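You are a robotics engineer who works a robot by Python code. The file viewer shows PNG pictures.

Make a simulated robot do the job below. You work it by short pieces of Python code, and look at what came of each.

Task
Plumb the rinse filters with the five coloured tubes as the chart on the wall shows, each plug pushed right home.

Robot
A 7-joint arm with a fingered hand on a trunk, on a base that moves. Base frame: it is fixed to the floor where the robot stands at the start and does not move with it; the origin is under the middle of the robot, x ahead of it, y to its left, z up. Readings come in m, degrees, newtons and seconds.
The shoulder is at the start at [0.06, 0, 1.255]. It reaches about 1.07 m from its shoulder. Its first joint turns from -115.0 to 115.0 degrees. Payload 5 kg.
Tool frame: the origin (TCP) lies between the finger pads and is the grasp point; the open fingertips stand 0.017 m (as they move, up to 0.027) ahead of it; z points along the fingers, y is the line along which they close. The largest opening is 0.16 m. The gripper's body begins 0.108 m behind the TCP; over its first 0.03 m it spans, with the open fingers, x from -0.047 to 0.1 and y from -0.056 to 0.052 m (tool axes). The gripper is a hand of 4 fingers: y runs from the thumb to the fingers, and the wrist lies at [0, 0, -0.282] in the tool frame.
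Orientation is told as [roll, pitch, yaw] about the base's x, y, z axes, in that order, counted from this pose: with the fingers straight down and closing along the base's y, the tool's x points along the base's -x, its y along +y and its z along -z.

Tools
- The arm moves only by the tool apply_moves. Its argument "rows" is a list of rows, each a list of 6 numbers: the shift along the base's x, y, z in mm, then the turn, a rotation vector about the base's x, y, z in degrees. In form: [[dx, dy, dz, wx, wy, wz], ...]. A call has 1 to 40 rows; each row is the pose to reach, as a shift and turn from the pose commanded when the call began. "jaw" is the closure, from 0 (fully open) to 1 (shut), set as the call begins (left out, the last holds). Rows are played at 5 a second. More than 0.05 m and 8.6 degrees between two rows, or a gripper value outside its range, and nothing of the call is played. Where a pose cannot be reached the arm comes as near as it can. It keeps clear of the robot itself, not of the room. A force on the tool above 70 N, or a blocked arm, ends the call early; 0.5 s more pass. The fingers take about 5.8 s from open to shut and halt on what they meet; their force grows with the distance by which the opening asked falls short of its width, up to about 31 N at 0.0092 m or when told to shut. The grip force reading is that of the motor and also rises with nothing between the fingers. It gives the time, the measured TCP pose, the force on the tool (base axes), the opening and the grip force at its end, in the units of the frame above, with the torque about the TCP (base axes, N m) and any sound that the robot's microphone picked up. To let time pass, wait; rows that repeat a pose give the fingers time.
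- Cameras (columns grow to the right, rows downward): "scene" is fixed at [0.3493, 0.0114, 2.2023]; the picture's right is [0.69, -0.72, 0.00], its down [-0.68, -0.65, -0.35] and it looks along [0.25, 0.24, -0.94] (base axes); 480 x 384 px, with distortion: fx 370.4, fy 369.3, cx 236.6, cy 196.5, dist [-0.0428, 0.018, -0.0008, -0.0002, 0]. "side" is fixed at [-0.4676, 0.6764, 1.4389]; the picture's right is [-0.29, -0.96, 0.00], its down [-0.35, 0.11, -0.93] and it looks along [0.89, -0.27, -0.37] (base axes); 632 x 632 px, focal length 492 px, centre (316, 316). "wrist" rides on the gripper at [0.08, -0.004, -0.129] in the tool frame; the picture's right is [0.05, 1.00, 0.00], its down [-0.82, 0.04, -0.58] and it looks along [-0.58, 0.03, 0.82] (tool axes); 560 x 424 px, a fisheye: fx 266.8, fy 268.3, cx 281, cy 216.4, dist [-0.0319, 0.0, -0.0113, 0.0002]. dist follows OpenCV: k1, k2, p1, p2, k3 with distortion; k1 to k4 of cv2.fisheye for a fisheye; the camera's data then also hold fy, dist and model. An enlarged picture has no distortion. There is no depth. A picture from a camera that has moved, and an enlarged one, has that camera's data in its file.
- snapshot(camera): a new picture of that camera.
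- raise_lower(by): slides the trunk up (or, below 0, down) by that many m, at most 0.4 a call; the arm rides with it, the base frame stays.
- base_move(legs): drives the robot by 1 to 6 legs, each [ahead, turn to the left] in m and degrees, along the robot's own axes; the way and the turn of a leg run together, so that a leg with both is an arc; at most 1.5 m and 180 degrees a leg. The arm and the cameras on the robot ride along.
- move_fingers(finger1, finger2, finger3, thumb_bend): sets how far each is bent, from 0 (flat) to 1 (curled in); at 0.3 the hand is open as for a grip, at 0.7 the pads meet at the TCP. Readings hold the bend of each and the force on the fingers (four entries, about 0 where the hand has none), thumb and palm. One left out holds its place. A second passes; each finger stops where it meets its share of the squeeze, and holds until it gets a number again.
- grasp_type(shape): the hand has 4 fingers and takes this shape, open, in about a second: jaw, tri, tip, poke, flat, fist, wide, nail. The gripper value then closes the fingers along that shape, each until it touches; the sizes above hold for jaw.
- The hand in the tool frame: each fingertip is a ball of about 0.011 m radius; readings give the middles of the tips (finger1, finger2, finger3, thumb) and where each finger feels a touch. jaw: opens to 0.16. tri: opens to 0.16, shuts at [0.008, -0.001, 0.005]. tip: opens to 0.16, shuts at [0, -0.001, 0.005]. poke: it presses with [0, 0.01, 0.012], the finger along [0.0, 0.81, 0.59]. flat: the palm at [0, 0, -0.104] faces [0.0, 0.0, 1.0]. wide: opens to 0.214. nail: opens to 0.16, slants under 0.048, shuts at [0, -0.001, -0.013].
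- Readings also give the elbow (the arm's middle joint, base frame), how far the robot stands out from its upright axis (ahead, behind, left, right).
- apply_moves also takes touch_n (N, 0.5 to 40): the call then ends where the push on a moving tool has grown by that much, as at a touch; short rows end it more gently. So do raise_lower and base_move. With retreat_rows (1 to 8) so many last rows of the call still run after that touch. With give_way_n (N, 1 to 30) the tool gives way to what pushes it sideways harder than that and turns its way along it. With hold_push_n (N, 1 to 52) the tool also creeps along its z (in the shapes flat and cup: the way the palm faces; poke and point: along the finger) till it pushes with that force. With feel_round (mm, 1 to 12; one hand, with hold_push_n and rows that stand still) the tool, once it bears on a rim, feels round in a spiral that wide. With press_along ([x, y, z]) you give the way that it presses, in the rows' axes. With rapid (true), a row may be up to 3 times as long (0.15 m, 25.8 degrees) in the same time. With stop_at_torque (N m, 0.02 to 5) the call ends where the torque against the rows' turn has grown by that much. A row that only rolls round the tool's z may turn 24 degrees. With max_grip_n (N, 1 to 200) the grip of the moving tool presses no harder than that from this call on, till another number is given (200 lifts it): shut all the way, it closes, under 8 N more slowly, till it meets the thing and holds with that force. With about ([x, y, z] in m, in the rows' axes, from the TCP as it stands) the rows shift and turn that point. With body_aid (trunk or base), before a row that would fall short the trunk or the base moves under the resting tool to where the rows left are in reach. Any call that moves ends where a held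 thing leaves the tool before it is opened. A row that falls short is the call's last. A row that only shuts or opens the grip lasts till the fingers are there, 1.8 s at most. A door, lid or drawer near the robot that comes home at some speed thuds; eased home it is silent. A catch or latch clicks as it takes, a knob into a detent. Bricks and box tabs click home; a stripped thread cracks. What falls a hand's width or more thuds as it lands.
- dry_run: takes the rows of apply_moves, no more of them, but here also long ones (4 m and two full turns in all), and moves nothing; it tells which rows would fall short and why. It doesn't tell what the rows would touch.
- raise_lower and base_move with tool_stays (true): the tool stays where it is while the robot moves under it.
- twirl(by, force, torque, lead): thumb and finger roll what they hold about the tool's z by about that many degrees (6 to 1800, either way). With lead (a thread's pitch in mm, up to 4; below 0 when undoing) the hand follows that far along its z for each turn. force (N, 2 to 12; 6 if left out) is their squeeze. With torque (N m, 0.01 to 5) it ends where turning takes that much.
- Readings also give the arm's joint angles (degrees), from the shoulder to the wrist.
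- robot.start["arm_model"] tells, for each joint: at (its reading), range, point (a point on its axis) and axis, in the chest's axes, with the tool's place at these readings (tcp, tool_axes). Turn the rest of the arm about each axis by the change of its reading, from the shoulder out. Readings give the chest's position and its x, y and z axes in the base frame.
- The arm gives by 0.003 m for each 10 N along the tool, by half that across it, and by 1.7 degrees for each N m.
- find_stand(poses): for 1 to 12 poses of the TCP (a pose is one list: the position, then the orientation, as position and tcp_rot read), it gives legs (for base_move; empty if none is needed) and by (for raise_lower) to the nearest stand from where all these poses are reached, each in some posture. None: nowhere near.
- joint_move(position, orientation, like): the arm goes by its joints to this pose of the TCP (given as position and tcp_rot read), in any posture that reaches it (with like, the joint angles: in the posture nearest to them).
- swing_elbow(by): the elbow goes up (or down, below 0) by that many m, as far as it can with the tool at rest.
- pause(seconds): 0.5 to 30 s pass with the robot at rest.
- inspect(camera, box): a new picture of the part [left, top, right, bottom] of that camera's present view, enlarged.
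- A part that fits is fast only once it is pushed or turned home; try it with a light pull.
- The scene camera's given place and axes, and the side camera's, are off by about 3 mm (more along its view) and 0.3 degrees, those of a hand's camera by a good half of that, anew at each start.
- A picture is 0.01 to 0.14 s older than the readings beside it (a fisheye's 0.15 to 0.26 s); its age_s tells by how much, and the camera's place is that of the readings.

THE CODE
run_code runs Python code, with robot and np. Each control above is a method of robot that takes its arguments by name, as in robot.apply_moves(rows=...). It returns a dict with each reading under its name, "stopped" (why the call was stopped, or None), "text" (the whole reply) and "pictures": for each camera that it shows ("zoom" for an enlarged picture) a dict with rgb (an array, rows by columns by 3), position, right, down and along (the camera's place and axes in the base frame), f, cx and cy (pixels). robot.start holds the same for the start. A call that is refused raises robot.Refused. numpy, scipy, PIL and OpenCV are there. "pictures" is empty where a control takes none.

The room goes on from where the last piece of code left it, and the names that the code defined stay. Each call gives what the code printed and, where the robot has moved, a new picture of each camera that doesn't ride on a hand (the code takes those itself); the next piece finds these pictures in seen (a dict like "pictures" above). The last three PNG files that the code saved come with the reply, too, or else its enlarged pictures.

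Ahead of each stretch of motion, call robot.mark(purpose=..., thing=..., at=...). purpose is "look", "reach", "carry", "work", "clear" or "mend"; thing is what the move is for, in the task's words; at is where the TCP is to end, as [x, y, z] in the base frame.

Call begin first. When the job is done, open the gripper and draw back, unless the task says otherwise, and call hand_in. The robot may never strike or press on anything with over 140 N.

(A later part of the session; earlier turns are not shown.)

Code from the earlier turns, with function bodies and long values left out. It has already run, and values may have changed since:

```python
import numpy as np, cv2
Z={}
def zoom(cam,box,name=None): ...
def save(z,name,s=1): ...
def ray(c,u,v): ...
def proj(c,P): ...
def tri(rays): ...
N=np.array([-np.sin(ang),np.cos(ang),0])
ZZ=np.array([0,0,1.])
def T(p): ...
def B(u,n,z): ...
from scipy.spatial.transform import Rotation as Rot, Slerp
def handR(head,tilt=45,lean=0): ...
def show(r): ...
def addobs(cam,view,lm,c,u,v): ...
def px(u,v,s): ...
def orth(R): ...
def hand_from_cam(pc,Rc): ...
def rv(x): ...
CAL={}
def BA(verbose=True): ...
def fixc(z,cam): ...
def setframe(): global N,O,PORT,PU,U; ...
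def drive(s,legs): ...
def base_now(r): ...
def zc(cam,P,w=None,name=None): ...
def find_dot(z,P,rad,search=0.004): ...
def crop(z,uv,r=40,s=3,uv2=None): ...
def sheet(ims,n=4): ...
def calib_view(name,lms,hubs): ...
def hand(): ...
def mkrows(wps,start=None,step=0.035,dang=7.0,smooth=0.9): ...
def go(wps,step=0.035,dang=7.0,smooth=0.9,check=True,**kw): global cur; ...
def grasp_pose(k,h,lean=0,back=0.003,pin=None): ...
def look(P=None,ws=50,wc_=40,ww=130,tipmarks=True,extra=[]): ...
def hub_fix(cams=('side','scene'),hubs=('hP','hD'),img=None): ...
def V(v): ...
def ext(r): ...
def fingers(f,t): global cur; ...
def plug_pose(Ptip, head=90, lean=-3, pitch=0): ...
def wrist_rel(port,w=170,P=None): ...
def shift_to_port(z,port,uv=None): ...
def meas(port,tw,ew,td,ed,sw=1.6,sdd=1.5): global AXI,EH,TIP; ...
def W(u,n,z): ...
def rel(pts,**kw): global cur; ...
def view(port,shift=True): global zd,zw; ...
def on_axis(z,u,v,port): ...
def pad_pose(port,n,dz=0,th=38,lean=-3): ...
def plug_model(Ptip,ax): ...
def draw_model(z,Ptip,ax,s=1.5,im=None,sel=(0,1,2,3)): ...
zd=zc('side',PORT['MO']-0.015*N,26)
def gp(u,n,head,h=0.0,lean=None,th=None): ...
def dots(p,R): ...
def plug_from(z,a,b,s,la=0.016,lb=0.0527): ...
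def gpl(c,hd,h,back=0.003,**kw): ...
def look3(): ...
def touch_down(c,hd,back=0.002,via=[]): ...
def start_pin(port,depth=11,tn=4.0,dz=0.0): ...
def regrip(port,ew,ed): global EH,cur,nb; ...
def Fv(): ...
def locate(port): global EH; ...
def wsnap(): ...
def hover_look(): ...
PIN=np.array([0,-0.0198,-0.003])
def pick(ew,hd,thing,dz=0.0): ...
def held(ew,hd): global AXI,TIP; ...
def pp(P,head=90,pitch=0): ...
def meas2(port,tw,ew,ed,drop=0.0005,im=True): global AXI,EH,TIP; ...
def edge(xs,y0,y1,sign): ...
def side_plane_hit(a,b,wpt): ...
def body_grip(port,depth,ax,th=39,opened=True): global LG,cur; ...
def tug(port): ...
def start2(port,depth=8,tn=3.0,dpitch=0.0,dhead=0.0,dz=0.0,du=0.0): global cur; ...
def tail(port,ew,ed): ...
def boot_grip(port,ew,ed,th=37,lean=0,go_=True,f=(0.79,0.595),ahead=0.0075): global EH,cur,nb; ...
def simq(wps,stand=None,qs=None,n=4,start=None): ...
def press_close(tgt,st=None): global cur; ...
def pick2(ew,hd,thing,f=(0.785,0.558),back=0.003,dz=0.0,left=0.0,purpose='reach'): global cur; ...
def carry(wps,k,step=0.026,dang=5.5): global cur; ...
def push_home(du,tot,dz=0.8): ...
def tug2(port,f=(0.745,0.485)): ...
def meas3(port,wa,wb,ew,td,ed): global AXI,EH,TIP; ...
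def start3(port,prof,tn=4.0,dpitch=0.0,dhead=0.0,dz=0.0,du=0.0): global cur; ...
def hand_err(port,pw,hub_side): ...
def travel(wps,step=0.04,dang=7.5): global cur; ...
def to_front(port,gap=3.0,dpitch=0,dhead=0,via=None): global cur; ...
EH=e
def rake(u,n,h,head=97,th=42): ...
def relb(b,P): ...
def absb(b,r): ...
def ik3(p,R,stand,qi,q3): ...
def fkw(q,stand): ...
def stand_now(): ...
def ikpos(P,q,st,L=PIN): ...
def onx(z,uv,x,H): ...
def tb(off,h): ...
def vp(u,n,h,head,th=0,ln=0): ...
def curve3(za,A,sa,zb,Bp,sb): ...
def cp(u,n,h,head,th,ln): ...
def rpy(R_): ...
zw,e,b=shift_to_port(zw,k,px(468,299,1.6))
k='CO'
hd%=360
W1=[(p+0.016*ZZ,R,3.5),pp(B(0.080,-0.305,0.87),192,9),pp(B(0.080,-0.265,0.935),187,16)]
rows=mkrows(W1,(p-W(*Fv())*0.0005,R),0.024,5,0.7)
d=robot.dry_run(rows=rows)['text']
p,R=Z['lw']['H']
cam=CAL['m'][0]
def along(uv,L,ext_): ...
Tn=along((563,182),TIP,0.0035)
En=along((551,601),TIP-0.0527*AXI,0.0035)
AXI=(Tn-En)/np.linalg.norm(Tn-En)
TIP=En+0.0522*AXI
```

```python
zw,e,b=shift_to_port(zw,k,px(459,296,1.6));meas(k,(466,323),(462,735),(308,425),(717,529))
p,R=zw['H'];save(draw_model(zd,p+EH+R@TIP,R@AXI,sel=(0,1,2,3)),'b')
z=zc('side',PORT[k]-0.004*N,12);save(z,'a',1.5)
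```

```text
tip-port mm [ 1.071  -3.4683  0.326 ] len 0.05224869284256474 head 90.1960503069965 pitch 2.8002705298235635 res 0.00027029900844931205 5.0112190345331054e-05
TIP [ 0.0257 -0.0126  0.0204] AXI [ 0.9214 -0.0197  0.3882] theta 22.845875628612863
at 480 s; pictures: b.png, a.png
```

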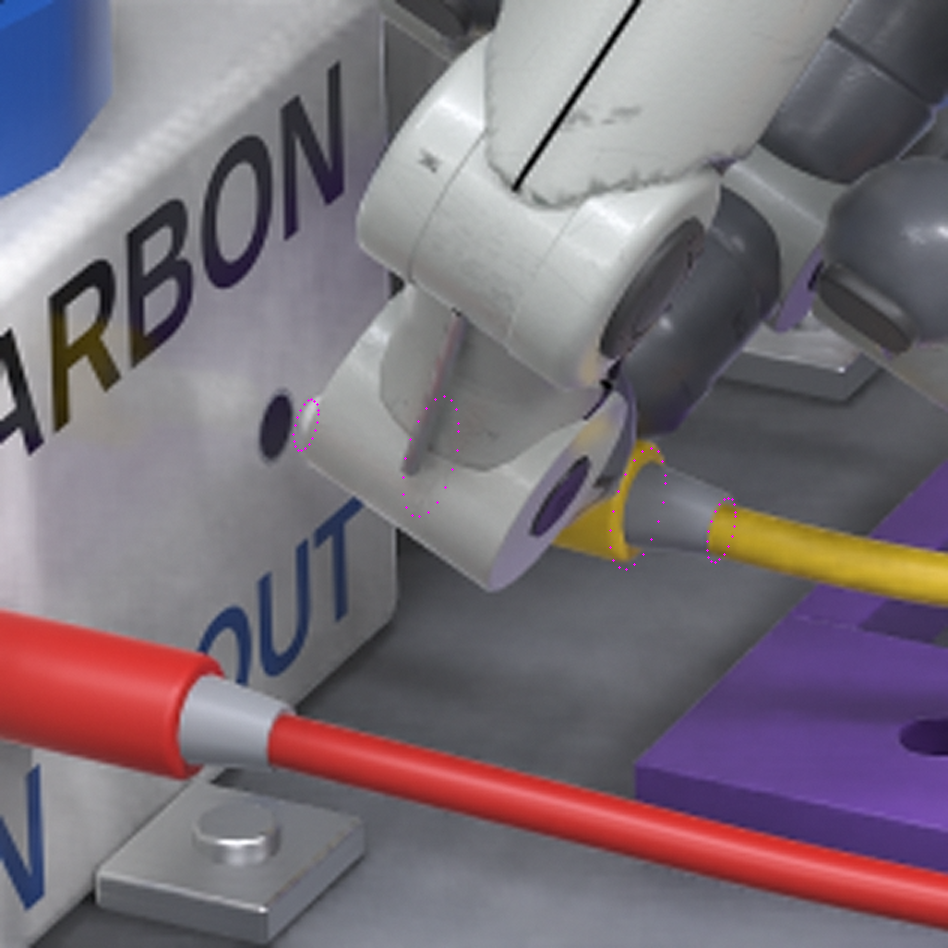

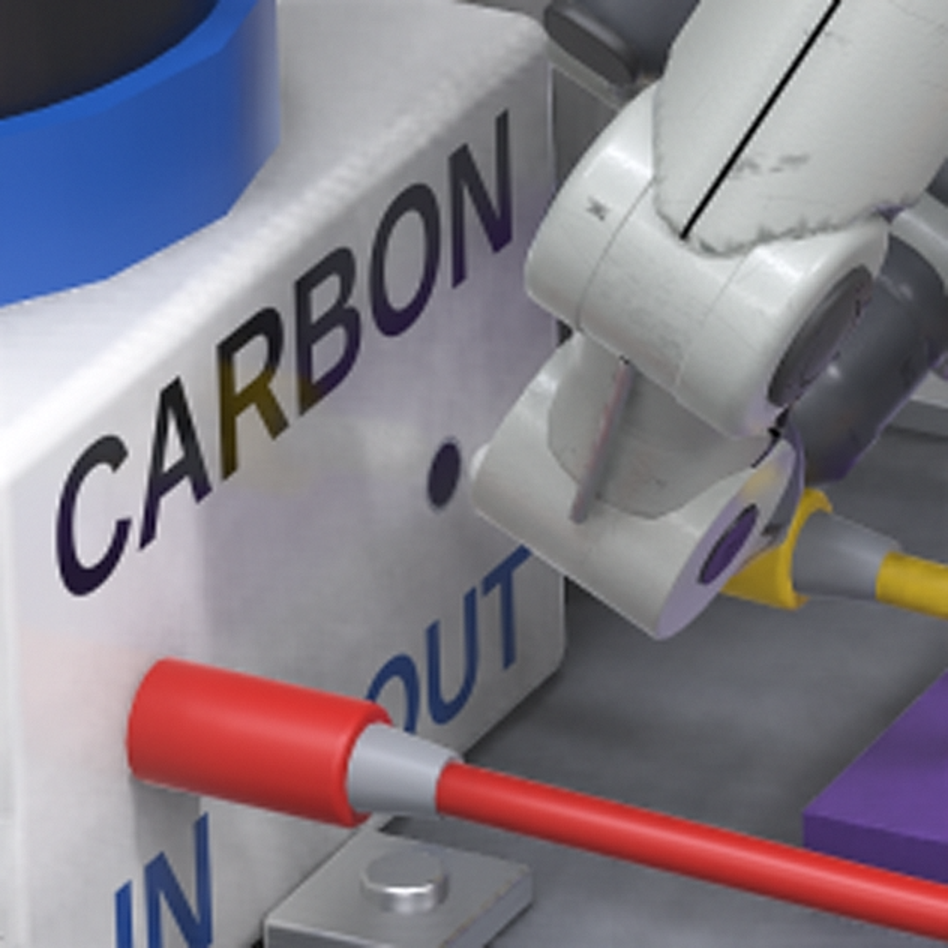

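```python
robot.mark(purpose='work',thing='yellow tube plug into CARBON OUT',at=(hand()[0]+0.012*N).tolist())
rel([(-1.0,1.0,-0.3),(-1.1,3.2,-0.35),(-1.1,5.5,0.1),(-1.1,8.5,0.9),(-1.1,11.8,1.3)],touch_n=3.5)
hand();hand();view(k,shift=False)
```

```text
t 481.4 stopped stopped in row 5: the force on the tool changed by as much as was asked; the commanded pose now lies on the row's line, as far along as the tool got pos [ 0.1718 -0.0289  0.8503] rot [-2.8, 25.5, -132.8] F [-0.1006  0.5744 -0.3   ] q [45.5, 65.7, -4.5, 95.2, 30.2, -7.3, 85.4]
   bend [1.0, 0.75, 1.0, 0.6] ff [0.1, 9.0, 0.0, 0.1, 9.4, 0.0] w 0.042 tips [[0.0301, -0.025, -0.0536], [0.0002, 0.0001, -0.0028], [-0.0304, -0.025, -0.0513], [0.0006, -0.0258, -0.0049]]
   ['touch: [-, [-0.0057, -0.0055, 0.0077], -, [-0.004, -0.0192, 0.0085]]', "stopped in row 5: the force on the tool changed by as much as was asked; the commanded pose now lies on the row's line, as far along as the tool got"]
at 481 s; pictures: scene, side, a.png, b.png
```

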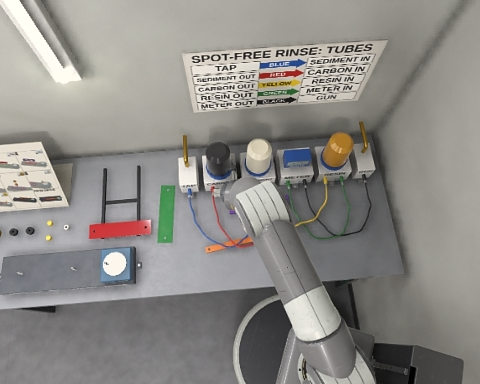

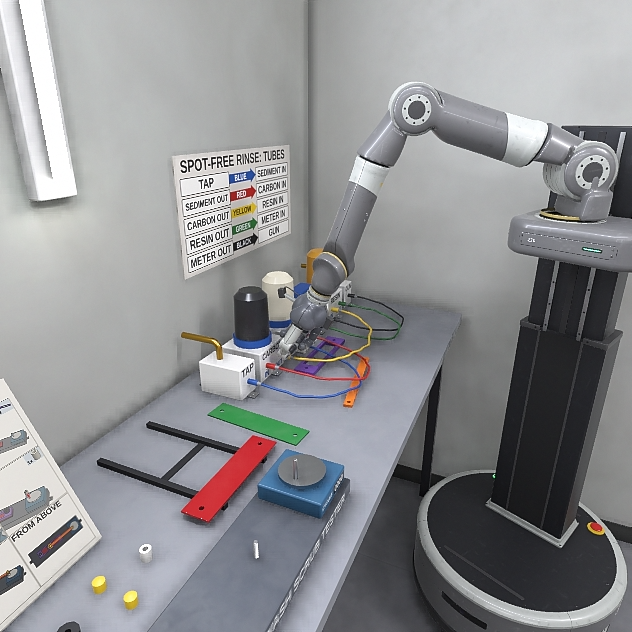

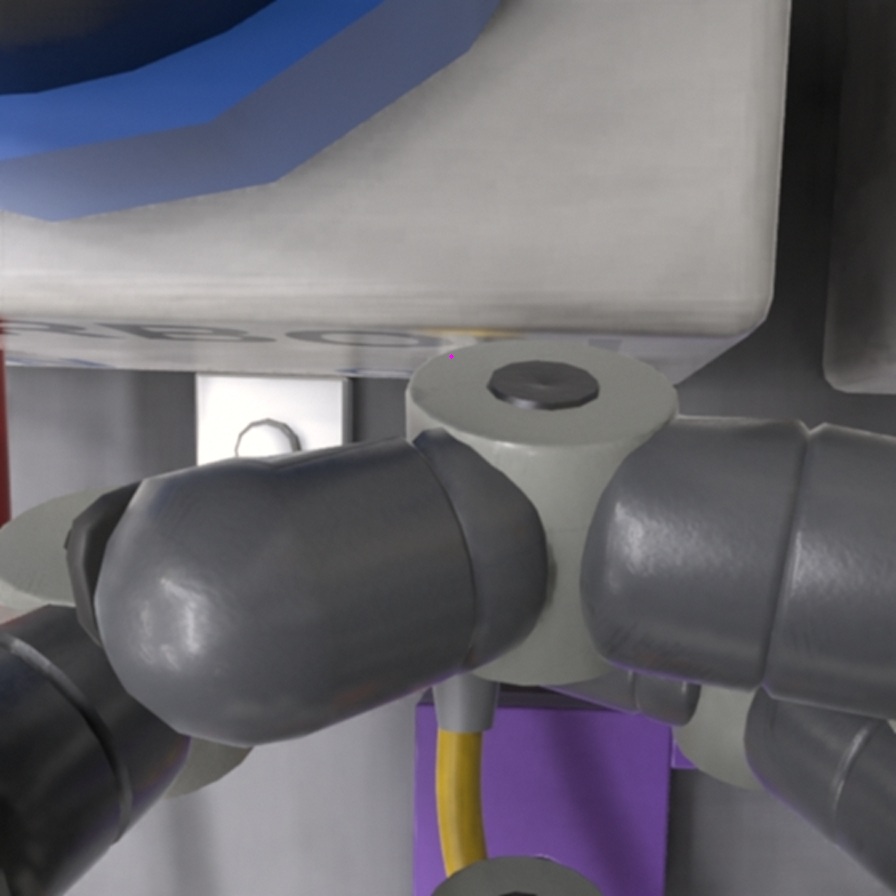

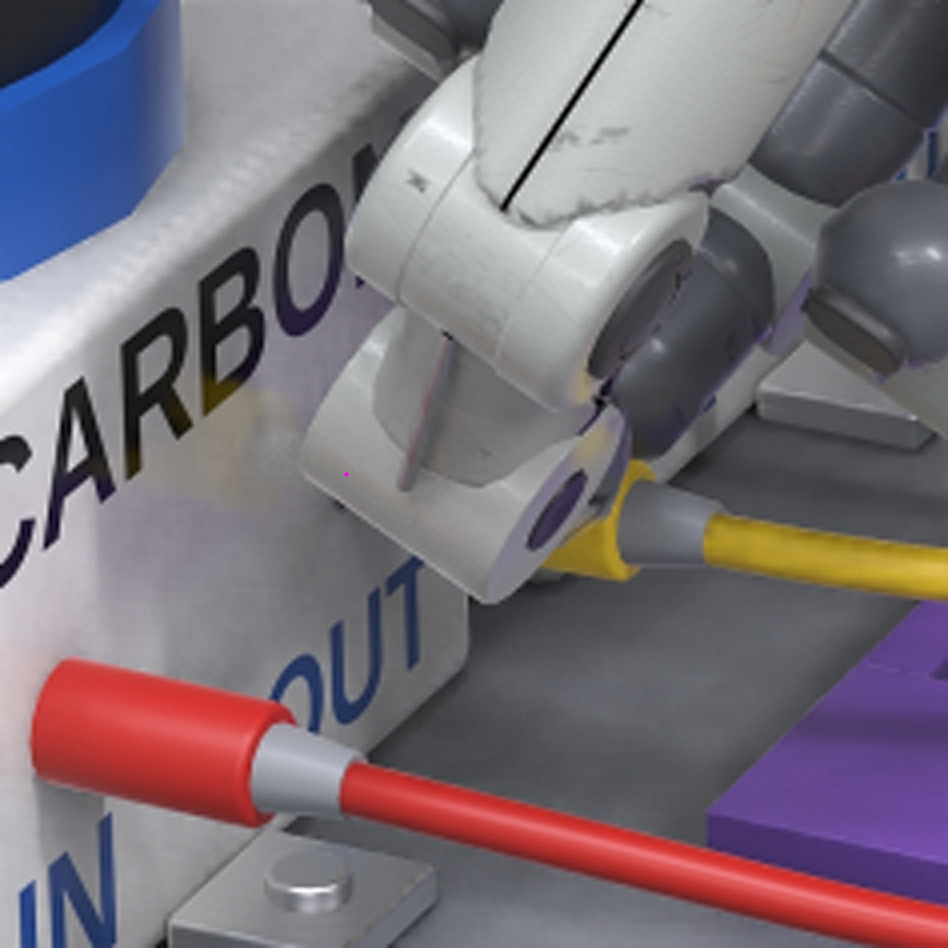

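```python
tail(k,(465,729),(711,539))
fingers(0.737,0.533)
hand();hand();view(k,shift=False)
```

```text
side only: depth 5.509364567103525 sag 1.2201785126759734 pitch -1.5039396015372277
tri [  0.1926 -47.0479   1.3775] 0.00060721451967187 in hand [-0.0207 -0.0114 -0.0011] was [-0.0222 -0.0116  0.0002]
t 482.4 stopped None pos [ 0.1721 -0.0293  0.8502] rot [-2.8, 25.5, -132.9] F [ 0.2011 -1.1487 -0.2   ] q [45.4, 65.7, -4.5, 95.2, 30.3, -7.3, 85.5]
   bend [1.0, 0.73, 1.0, 0.46] ff [0.0, 0.0, 0.0, 0.0, 0.1, 0.0] w 0.0442 tips [[0.0301, -0.025, -0.0536], [0.0002, 0.0048, 0.0027], [-0.0304, -0.025, -0.0513], [-0.0001, -0.0361, -0.0029]]
   ['mean force: [-0.19, 0.16, 0.09]']
   gf 0.1
at 482 s; pictures: scene, side, a.png, b.png
```

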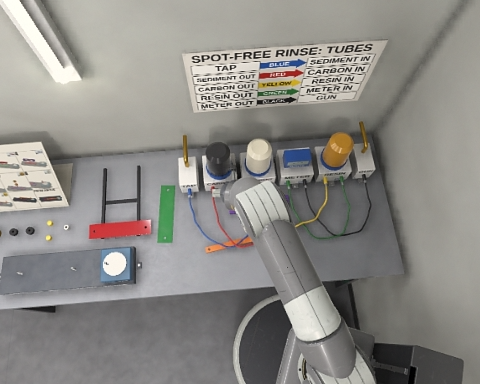

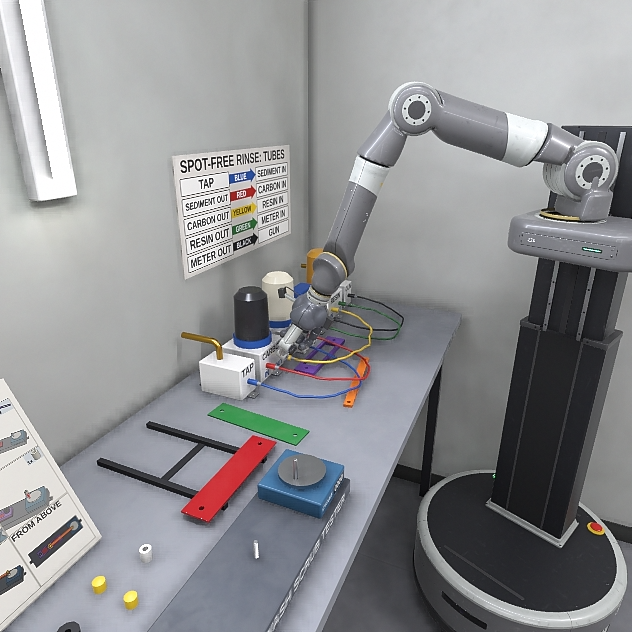

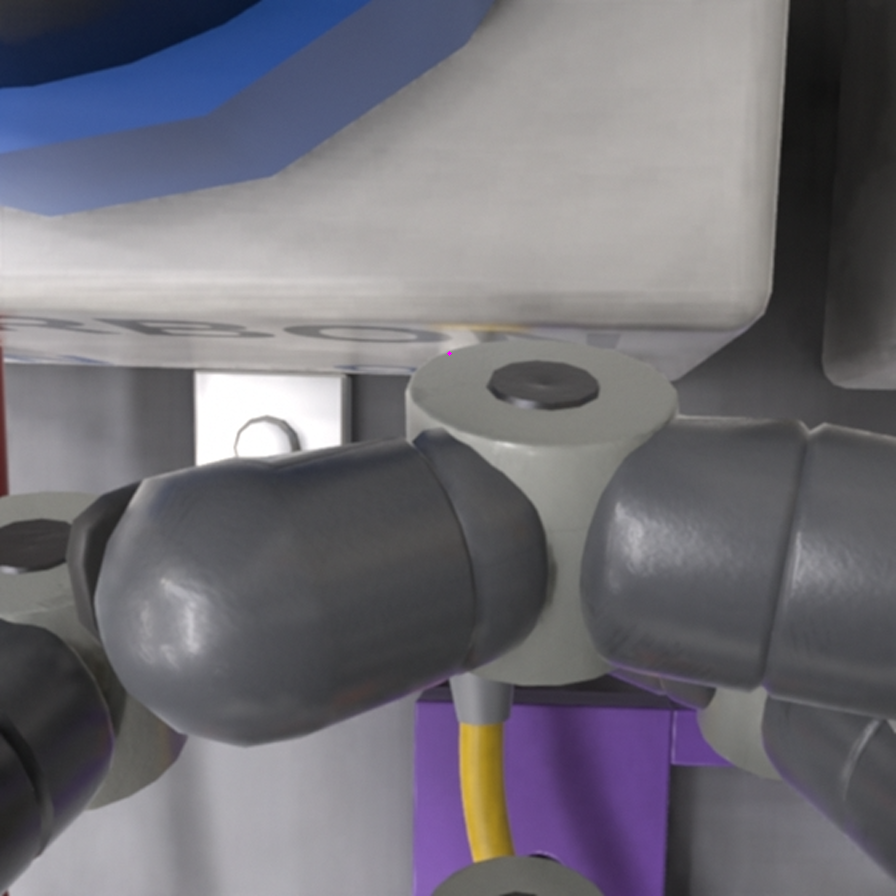

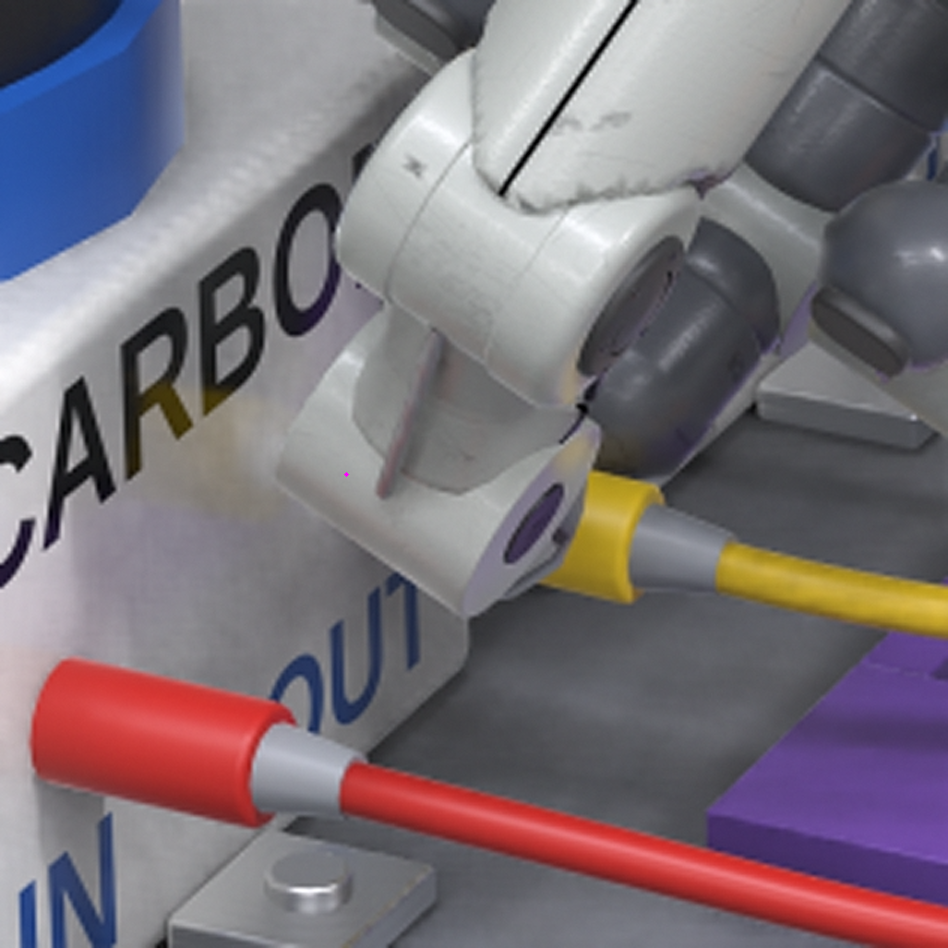

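```python
tail(k,(483,719),(723,566))
p,R=zw['H'];z=dict(zw);z['position']=p+R@CAL['m'][0]+EH
Q,e=tri([ray(z,*px(483,719,1.6)),ray(zd,*px(723,566,1.5))]);ax=(PORT[k]-Q)/np.linalg.norm(PORT[k]-Q)
Rn=handR(90,33,0);PS=np.array([0,-0.0148,-0.0045]);tg=Q+0.004*ax+W(-0.0008,0,0.0013)
pn=tg-Rn@PS-EH;print(V(pn-p)*1e3,T(pn))
via=pn+W(0.001,0.001,0.010)
cur=robot.apply_moves(rows=mkrows([(via,Slerp([0,1],Rot.from_matrix([R,Rn]))(0.6).as_matrix()),(pn,Rn)],(p,R),step=0.007,dang=3.5,smooth=0.4));show(cur);ext(cur)
hand();hand();view(k,shift=False)
```

```text
side only: depth 4.029134946642188 sag -1.8756568429082465 pitch 2.240831437167031
tri [  2.4946 -47.1203  -3.1075] 0.0003991941331790021 in hand [-0.0223 -0.0091  0.0029] was [-0.0222 -0.0116  0.0002]
[  3.9119 -12.2927 -14.1377] [ 0.1768 -0.0406  0.8338]
t 483.9 stopped None pos [ 0.1765 -0.0411  0.8346] rot [-0.3, 32.7, -130.8] F [-0.4738 -0.6749 -0.3   ] q [44.8, 68.1, -2.6, 99.8, 33.2, -24.0, 90.3]
   bend [1.0, 0.73, 1.0, 0.46] ff [0.0, 0.1, 0.1, 0.0, 0.0, 0.0] w 0.0442 tips [[0.0301, -0.025, -0.0536], [0.0005, 0.0039, 0.002], [-0.0304, -0.025, -0.0513], [-0.0001, -0.0361, -0.0029]]
at 484 s; pictures: scene, side, a.png, b.png
```

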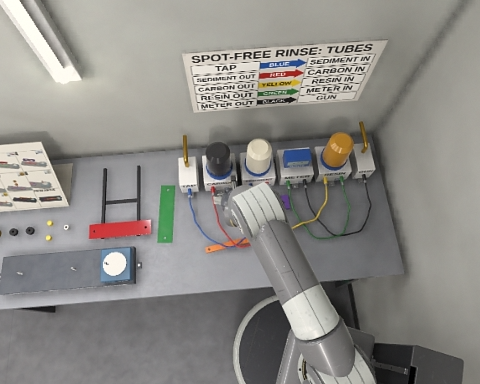

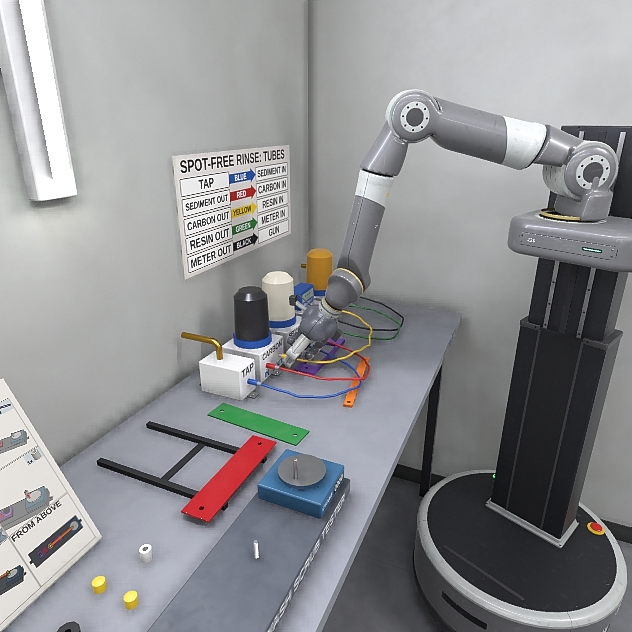

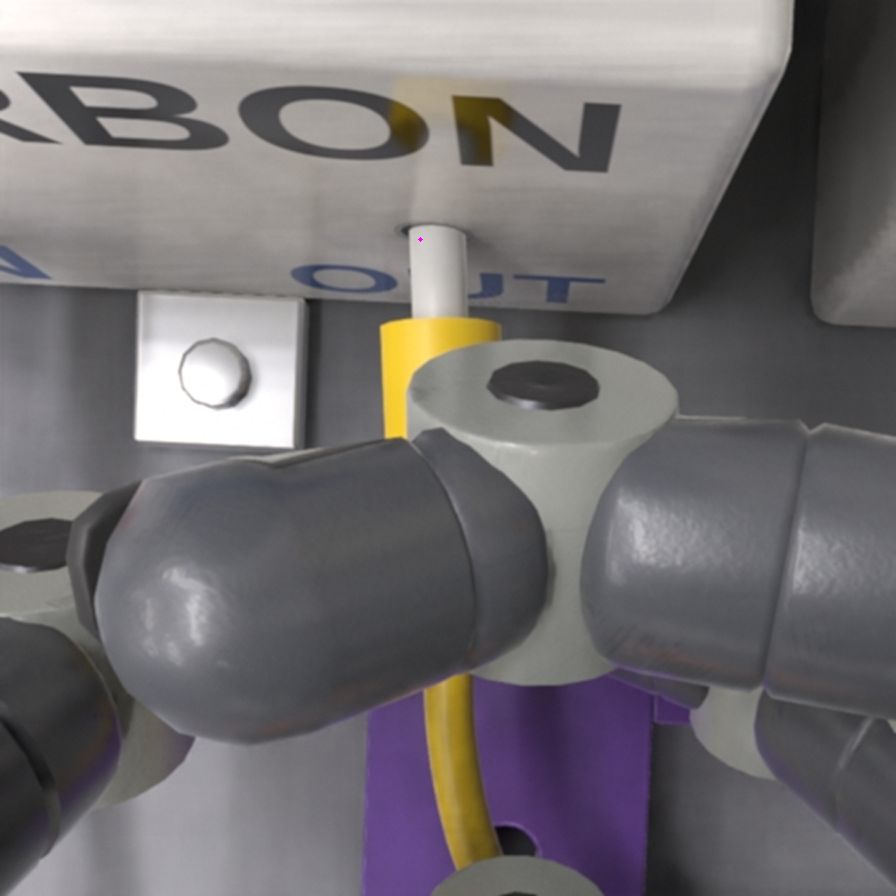

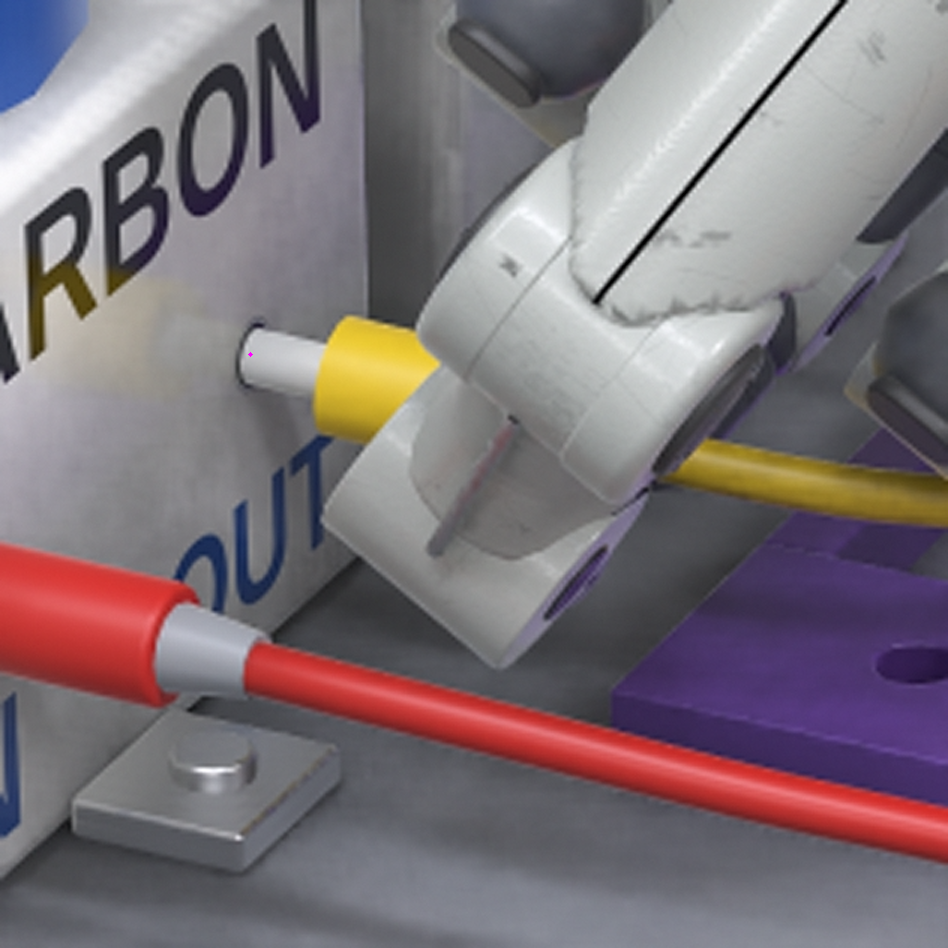

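```python
zw,e,b=shift_to_port(zw,k,px(437,234,1.6));p,R=zw['H'];EH=zw['position']-(p+R@CAL['m'][0]);print(V(EH)*1e3)
off=V(p+EH+R@PS-(Q+0.004*ax))*1e3;print('pad minus boot',off)
if abs(off[0])<2 and abs(off[1])<2.5 and -1<off[2]<3:
    fingers(0.797,0.573)
    hand();hand();view(k,shift=False)
```

```text
[-1.8912 -0.6505 -0.0513]
pad minus boot [-1.0639  0.541   0.8308]
t 485.8 stopped None pos [ 0.1768 -0.0414  0.8351] rot [-0.3, 32.7, -130.5] F [-3.1694 -1.6866 -0.4   ] q [45.0, 68.0, -2.5, 99.9, 32.8, -23.9, 90.2]
   bend [1.0, 0.76, 1.0, 0.44] ff [0.1, 7.3, 0.0, 0.1, 12.0, 0.0] w 0.0419 tips [[0.0301, -0.025, -0.0536], [0.0003, -0.0022, -0.004], [-0.03, -0.025, -0.0532], [0.0, -0.029, -0.0053]]
   ['mean force: [-0.89, -0.28, 0.06]', 'touch: [-, [0.0022, -0.0097, -0.0065], -, [0.0061, -0.0216, -0.002]]']
   gf 10.0
at 486 s; pictures: scene, side, a.png, b.png
```

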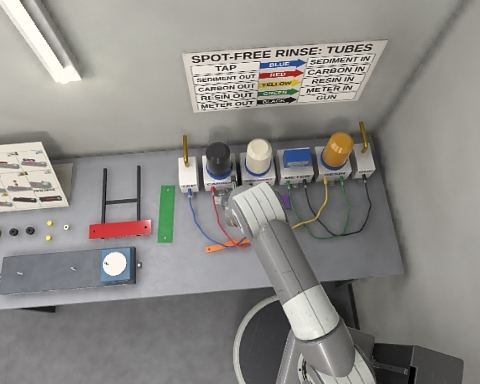

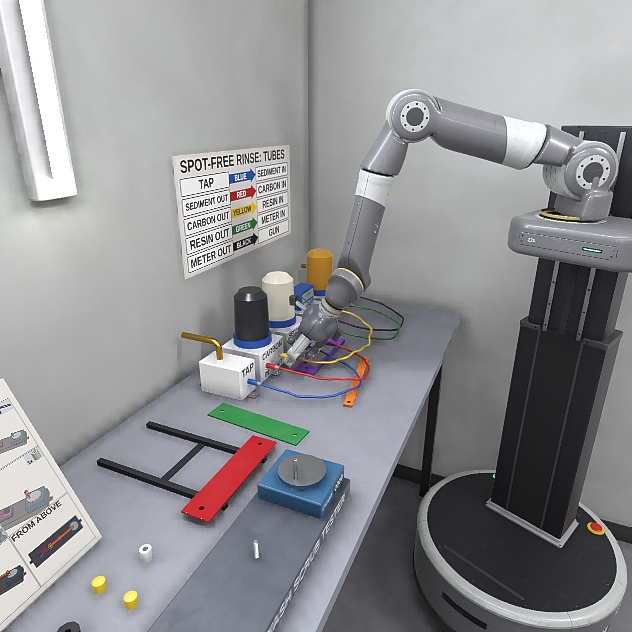

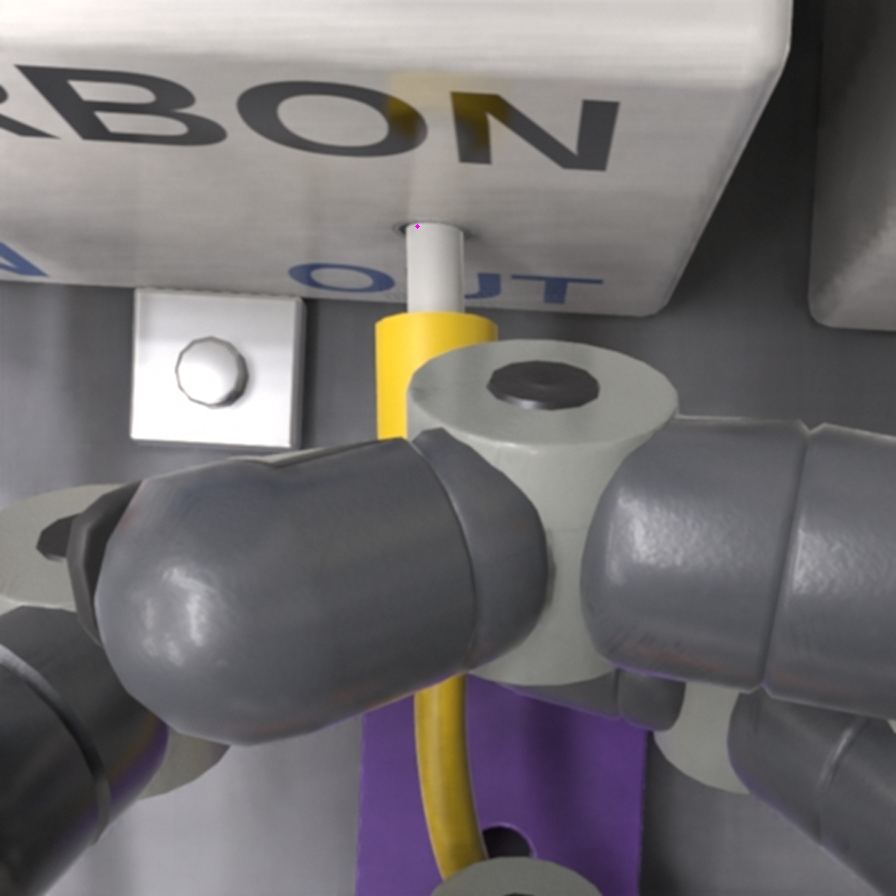

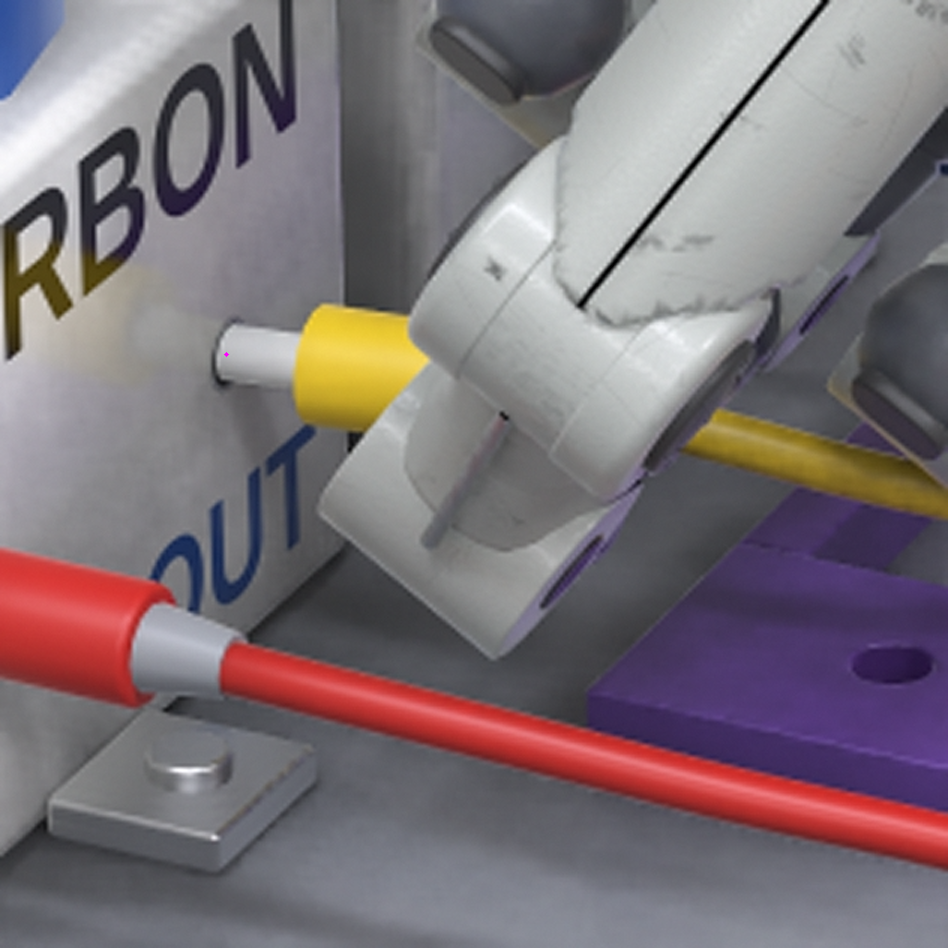

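```python
zw,e,b=shift_to_port(zw,k,px(434,231,1.6))
P=V(side_plane_hit((702,431),(800,455),(440,685))-PORT[k])*1e3;print(P)
du=-P[0]*42/abs(P[1])-0.5;dz=-P[2]*42/abs(P[1]);print(du,dz)
if abs(du)<4 and abs(dz)<3.5:
    rel([(du*0.6,1.2,dz*0.5),(du,3.5,dz*0.8),(du,7,dz*0.7)],touch_n=12)
    hand();hand();view(k,shift=False);save(draw_model(zd,PORT[k]+0.016*N,N,sel=(1,2,3)),'b')
```

```text
[  3.1986 -52.3337   1.0483]
-3.066982280261354 -0.8413370399942278
t 486.9 stopped None pos [ 0.1746 -0.0368  0.8323] rot [-0.2, 32.6, -130.6] F [-1.2608 -3.7377 -1.2   ] q [44.4, 68.3, -3.0, 98.7, 33.3, -22.7, 89.6]
   bend [1.0, 0.77, 1.0, 0.44] ff [0.1, 10.5, 0.1, 0.0, 11.7, 0.1] w 0.0416 tips [[0.0301, -0.025, -0.0536], [0.0007, -0.0022, -0.0047], [-0.03, -0.025, -0.0532], [0.0007, -0.0283, -0.0053]]
   ['touch: [-, [0.0029, -0.0091, -0.0056], -, [0.0057, -0.0194, -0.0051]]']
at 487 s; pictures: scene, side, a.png, b.png
```

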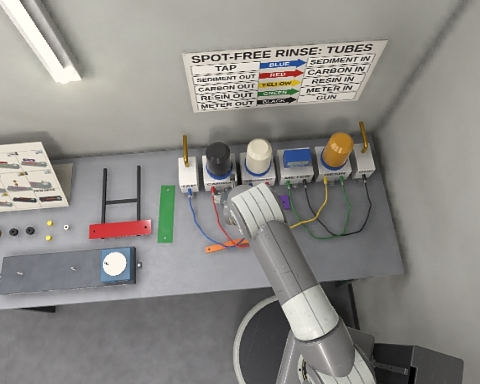

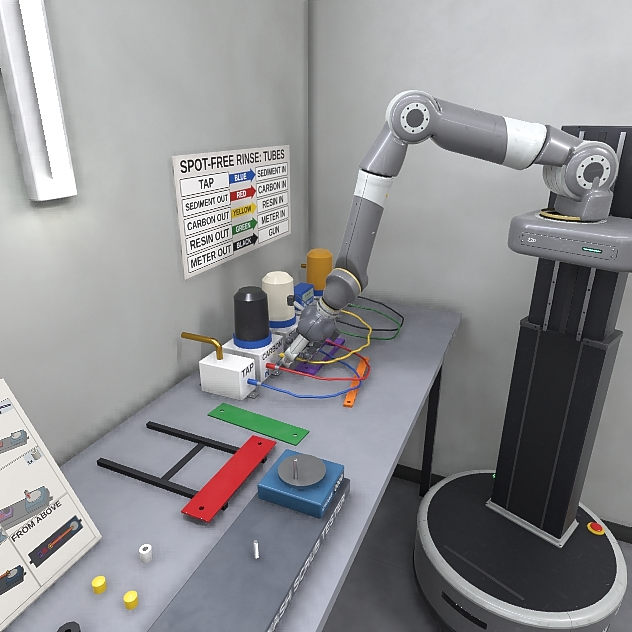

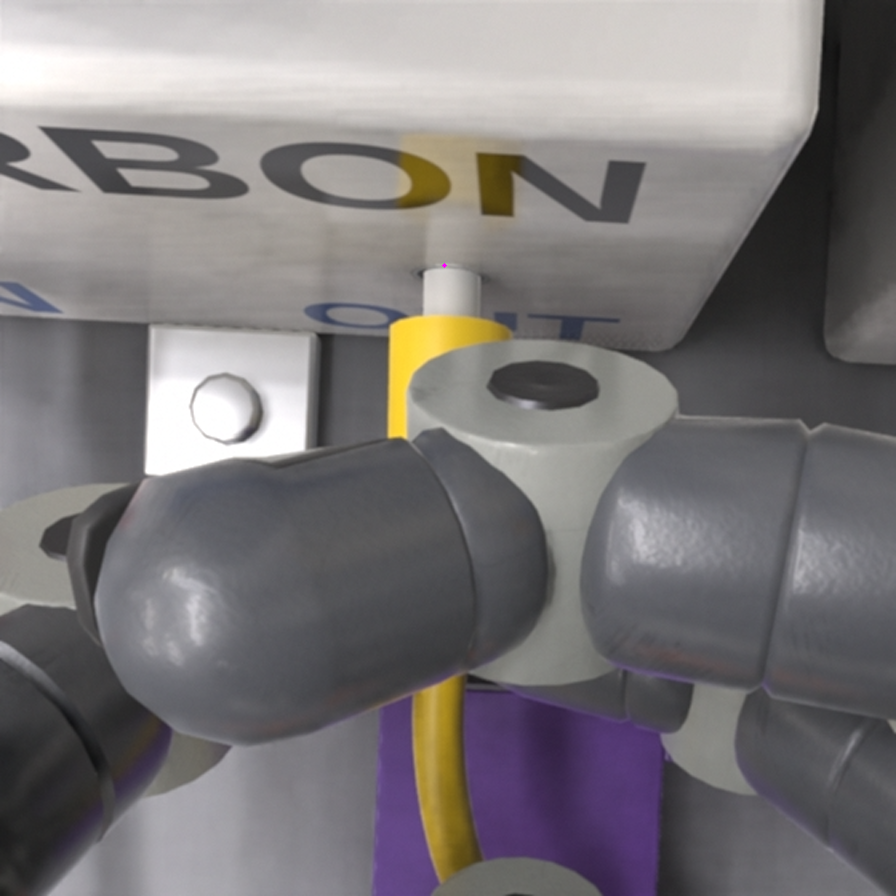

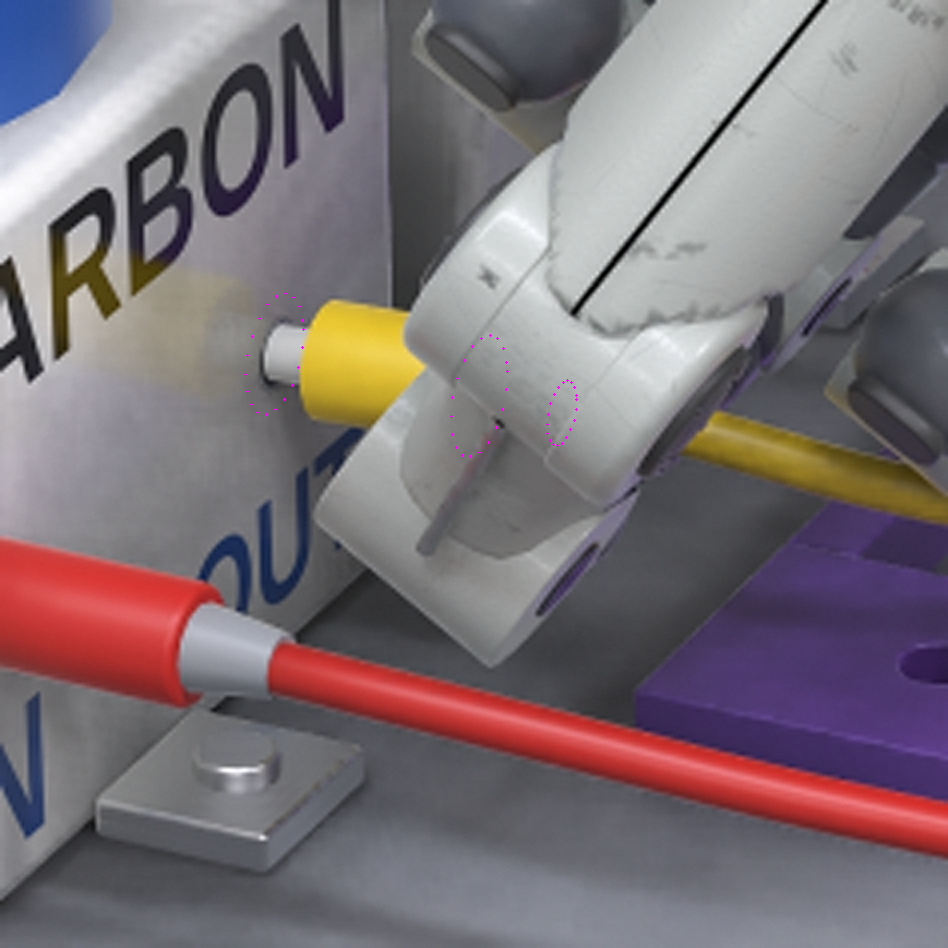

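```python
push_home(-0.7,19,0.3)
```

```text
t 488.6 stopped None pos [ 0.1719 -0.0277  0.833 ] rot [-0.1, 32.3, -130.4] F [  0.6059 -25.1395  -0.1   ] q [44.2, 69.1, -3.8, 96.4, 33.2, -20.1, 88.3]
   bend [1.0, 0.77, 1.0, 0.58] ff [0.0, 19.3, 0.0, 0.0, 17.5, 0.0] w 0.041 tips [[0.0301, -0.025, -0.0536], [0.0003, -0.0013, -0.006], [-0.03, -0.025, -0.0532], [0.0003, -0.0286, -0.0059]]
   ['touch: [-, [0.0048, -0.007, -0.0064], -, [0.0046, -0.0205, -0.0052]]', 'heard: snap']
at 489 s; pictures: scene, side, a.png, b.png
```

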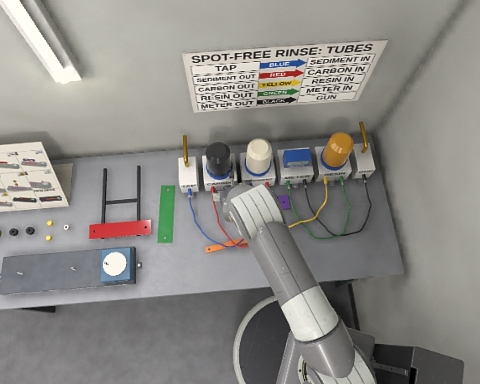

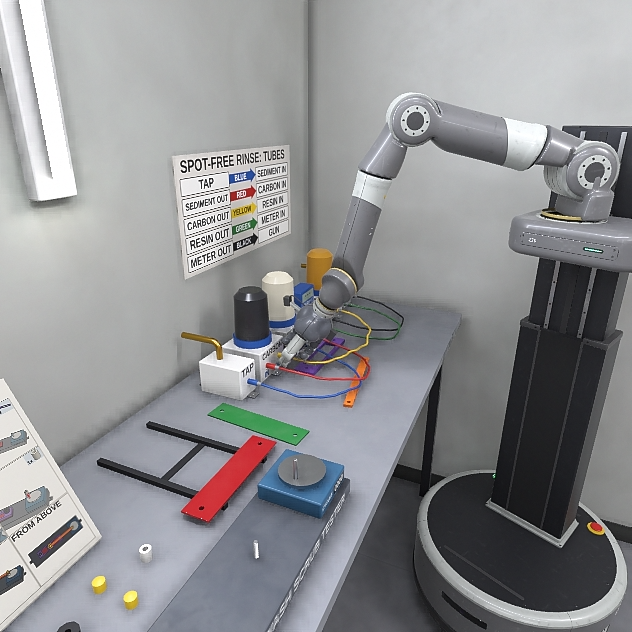

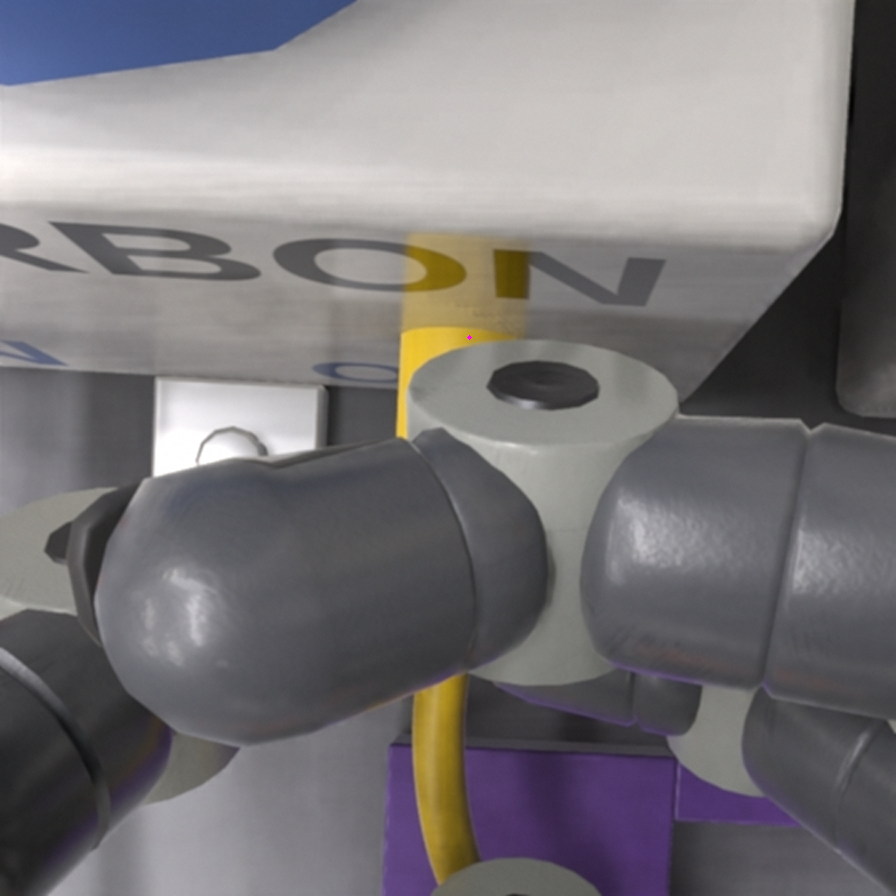

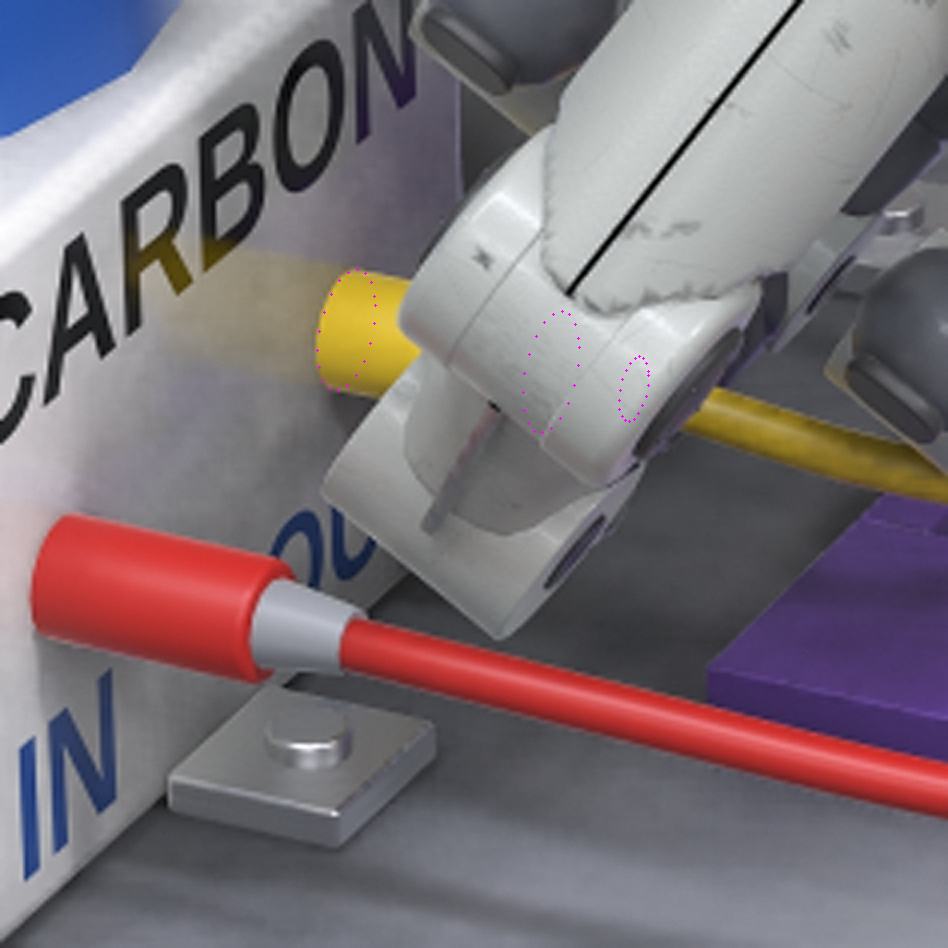

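```python
tug2(k,f=(0.748,0.525))
p,R=hand()
tgt=(B(0.14,-0.24,1.04),handR(100,35,0))
robot.mark(purpose='clear',thing='yellow tube plug in CARBON OUT',at=tgt[0].tolist())
rows=mkrows([(p+W(0.003,-0.008,0.036),R,2.2),(p+W(0,-0.05,0.09),R),tgt],(p,R),0.04,7.5,0.7)
d=robot.dry_run(rows=rows)['text'];print(d[:100])
if d.startswith('every row'):
    cur=robot.apply_moves(rows=rows);show(cur);ext(cur)
ims=[]
for kk in ['TAP','CI','CO','SI','SO','MI','MO','RI','RO','GUN']:
    z=zc('side',PORT[kk]-0.015*N,26);im=draw_model(z,PORT[kk]+0.016*N,N,sel=(1,2,3))
    u,v=((proj(z,PORT[kk]-0.015*N)[0]+.5)*1.5).astype(int);im=np.ascontiguousarray(im[v-120:v+120,u-220:u+220]);cv2.putText(im,kk,(5,25),0,0.8,(255,255,255),2);ims.append(im)
save(np.vstack([np.hstack(ims[i:i+2]) for i in range(0,10,2)]),'a',1)
save(zc('scene',B(0.35,-0.08,0.83),220,'all'),'b',2)
save(zoom('scene',[175,20,395,196]),'c',2)
```

```text
t 489.7 stopped None pos [ 0.1723 -0.0313  0.8332] rot [-0.1, 32.8, -130.8] F [-1.9586  3.3307 -0.5   ] q [44.0, 68.5, -3.5, 97.9, 34.0, -22.1, 89.2]
   bend [1.0, 0.76, 1.0, 0.44] ff [0.0, 7.3, 0.0, 0.0, 8.9, 0.0] w 0.0421 tips [[0.0301, -0.025, -0.0536], [-0.0006, -0.0018, -0.0048], [-0.03, -0.025, -0.0532], [0.0001, -0.0286, -0.0053]]
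   ['touch: [-, [0.0029, -0.0088, -0.0063], -, [0.0055, -0.0198, -0.0037]]']
t 491.0 stopped None pos [ 0.1731 -0.0327  0.834 ] rot [-0.2, 32.7, -130.9] F [ 0.3226  0.544  -0.3   ] q [44.1, 68.4, -3.3, 98.2, 33.9, -22.3, 89.3]
   bend [1.0, 0.74, 1.0, 0.45] ff [0.0, 0.1, 0.0, 0.0, 0.1, 0.0] w 0.0453 tips [[0.0301, -0.025, -0.0536], [0.0, 0.0036, -0.0002], [-0.03, -0.025, -0.0532], [-0.0002, -0.0378, -0.0029]]
   ['mean force: [0.79, 0.62, 0.09]']
   gf 0.1
every row is in reach
fingertips at the last pose, as now bent (base frame): [[0.53, 0.257, 1.099], 
t 493.7 stopped None pos [ 0.1401 -0.2395  1.0415] rot [-0.3, 34.8, -121.0] F [0.3678 0.1863 0.2   ] q [33.2, 29.3, 0.8, 142.7, 39.8, -32.3, 90.7]
   bend [1.0, 0.74, 1.0, 0.45] ff [0.0, 0.0, 0.0, 0.0, 0.1, 0.0] w 0.0446 tips [[0.0301, -0.025, -0.0536], [0.0003, 0.0017, -0.0002], [-0.03, -0.025, -0.0532], [0.0004, -0.0362, -0.0037]]
at 494 s; pictures: scene, side, a.png, b.png, c.png
```

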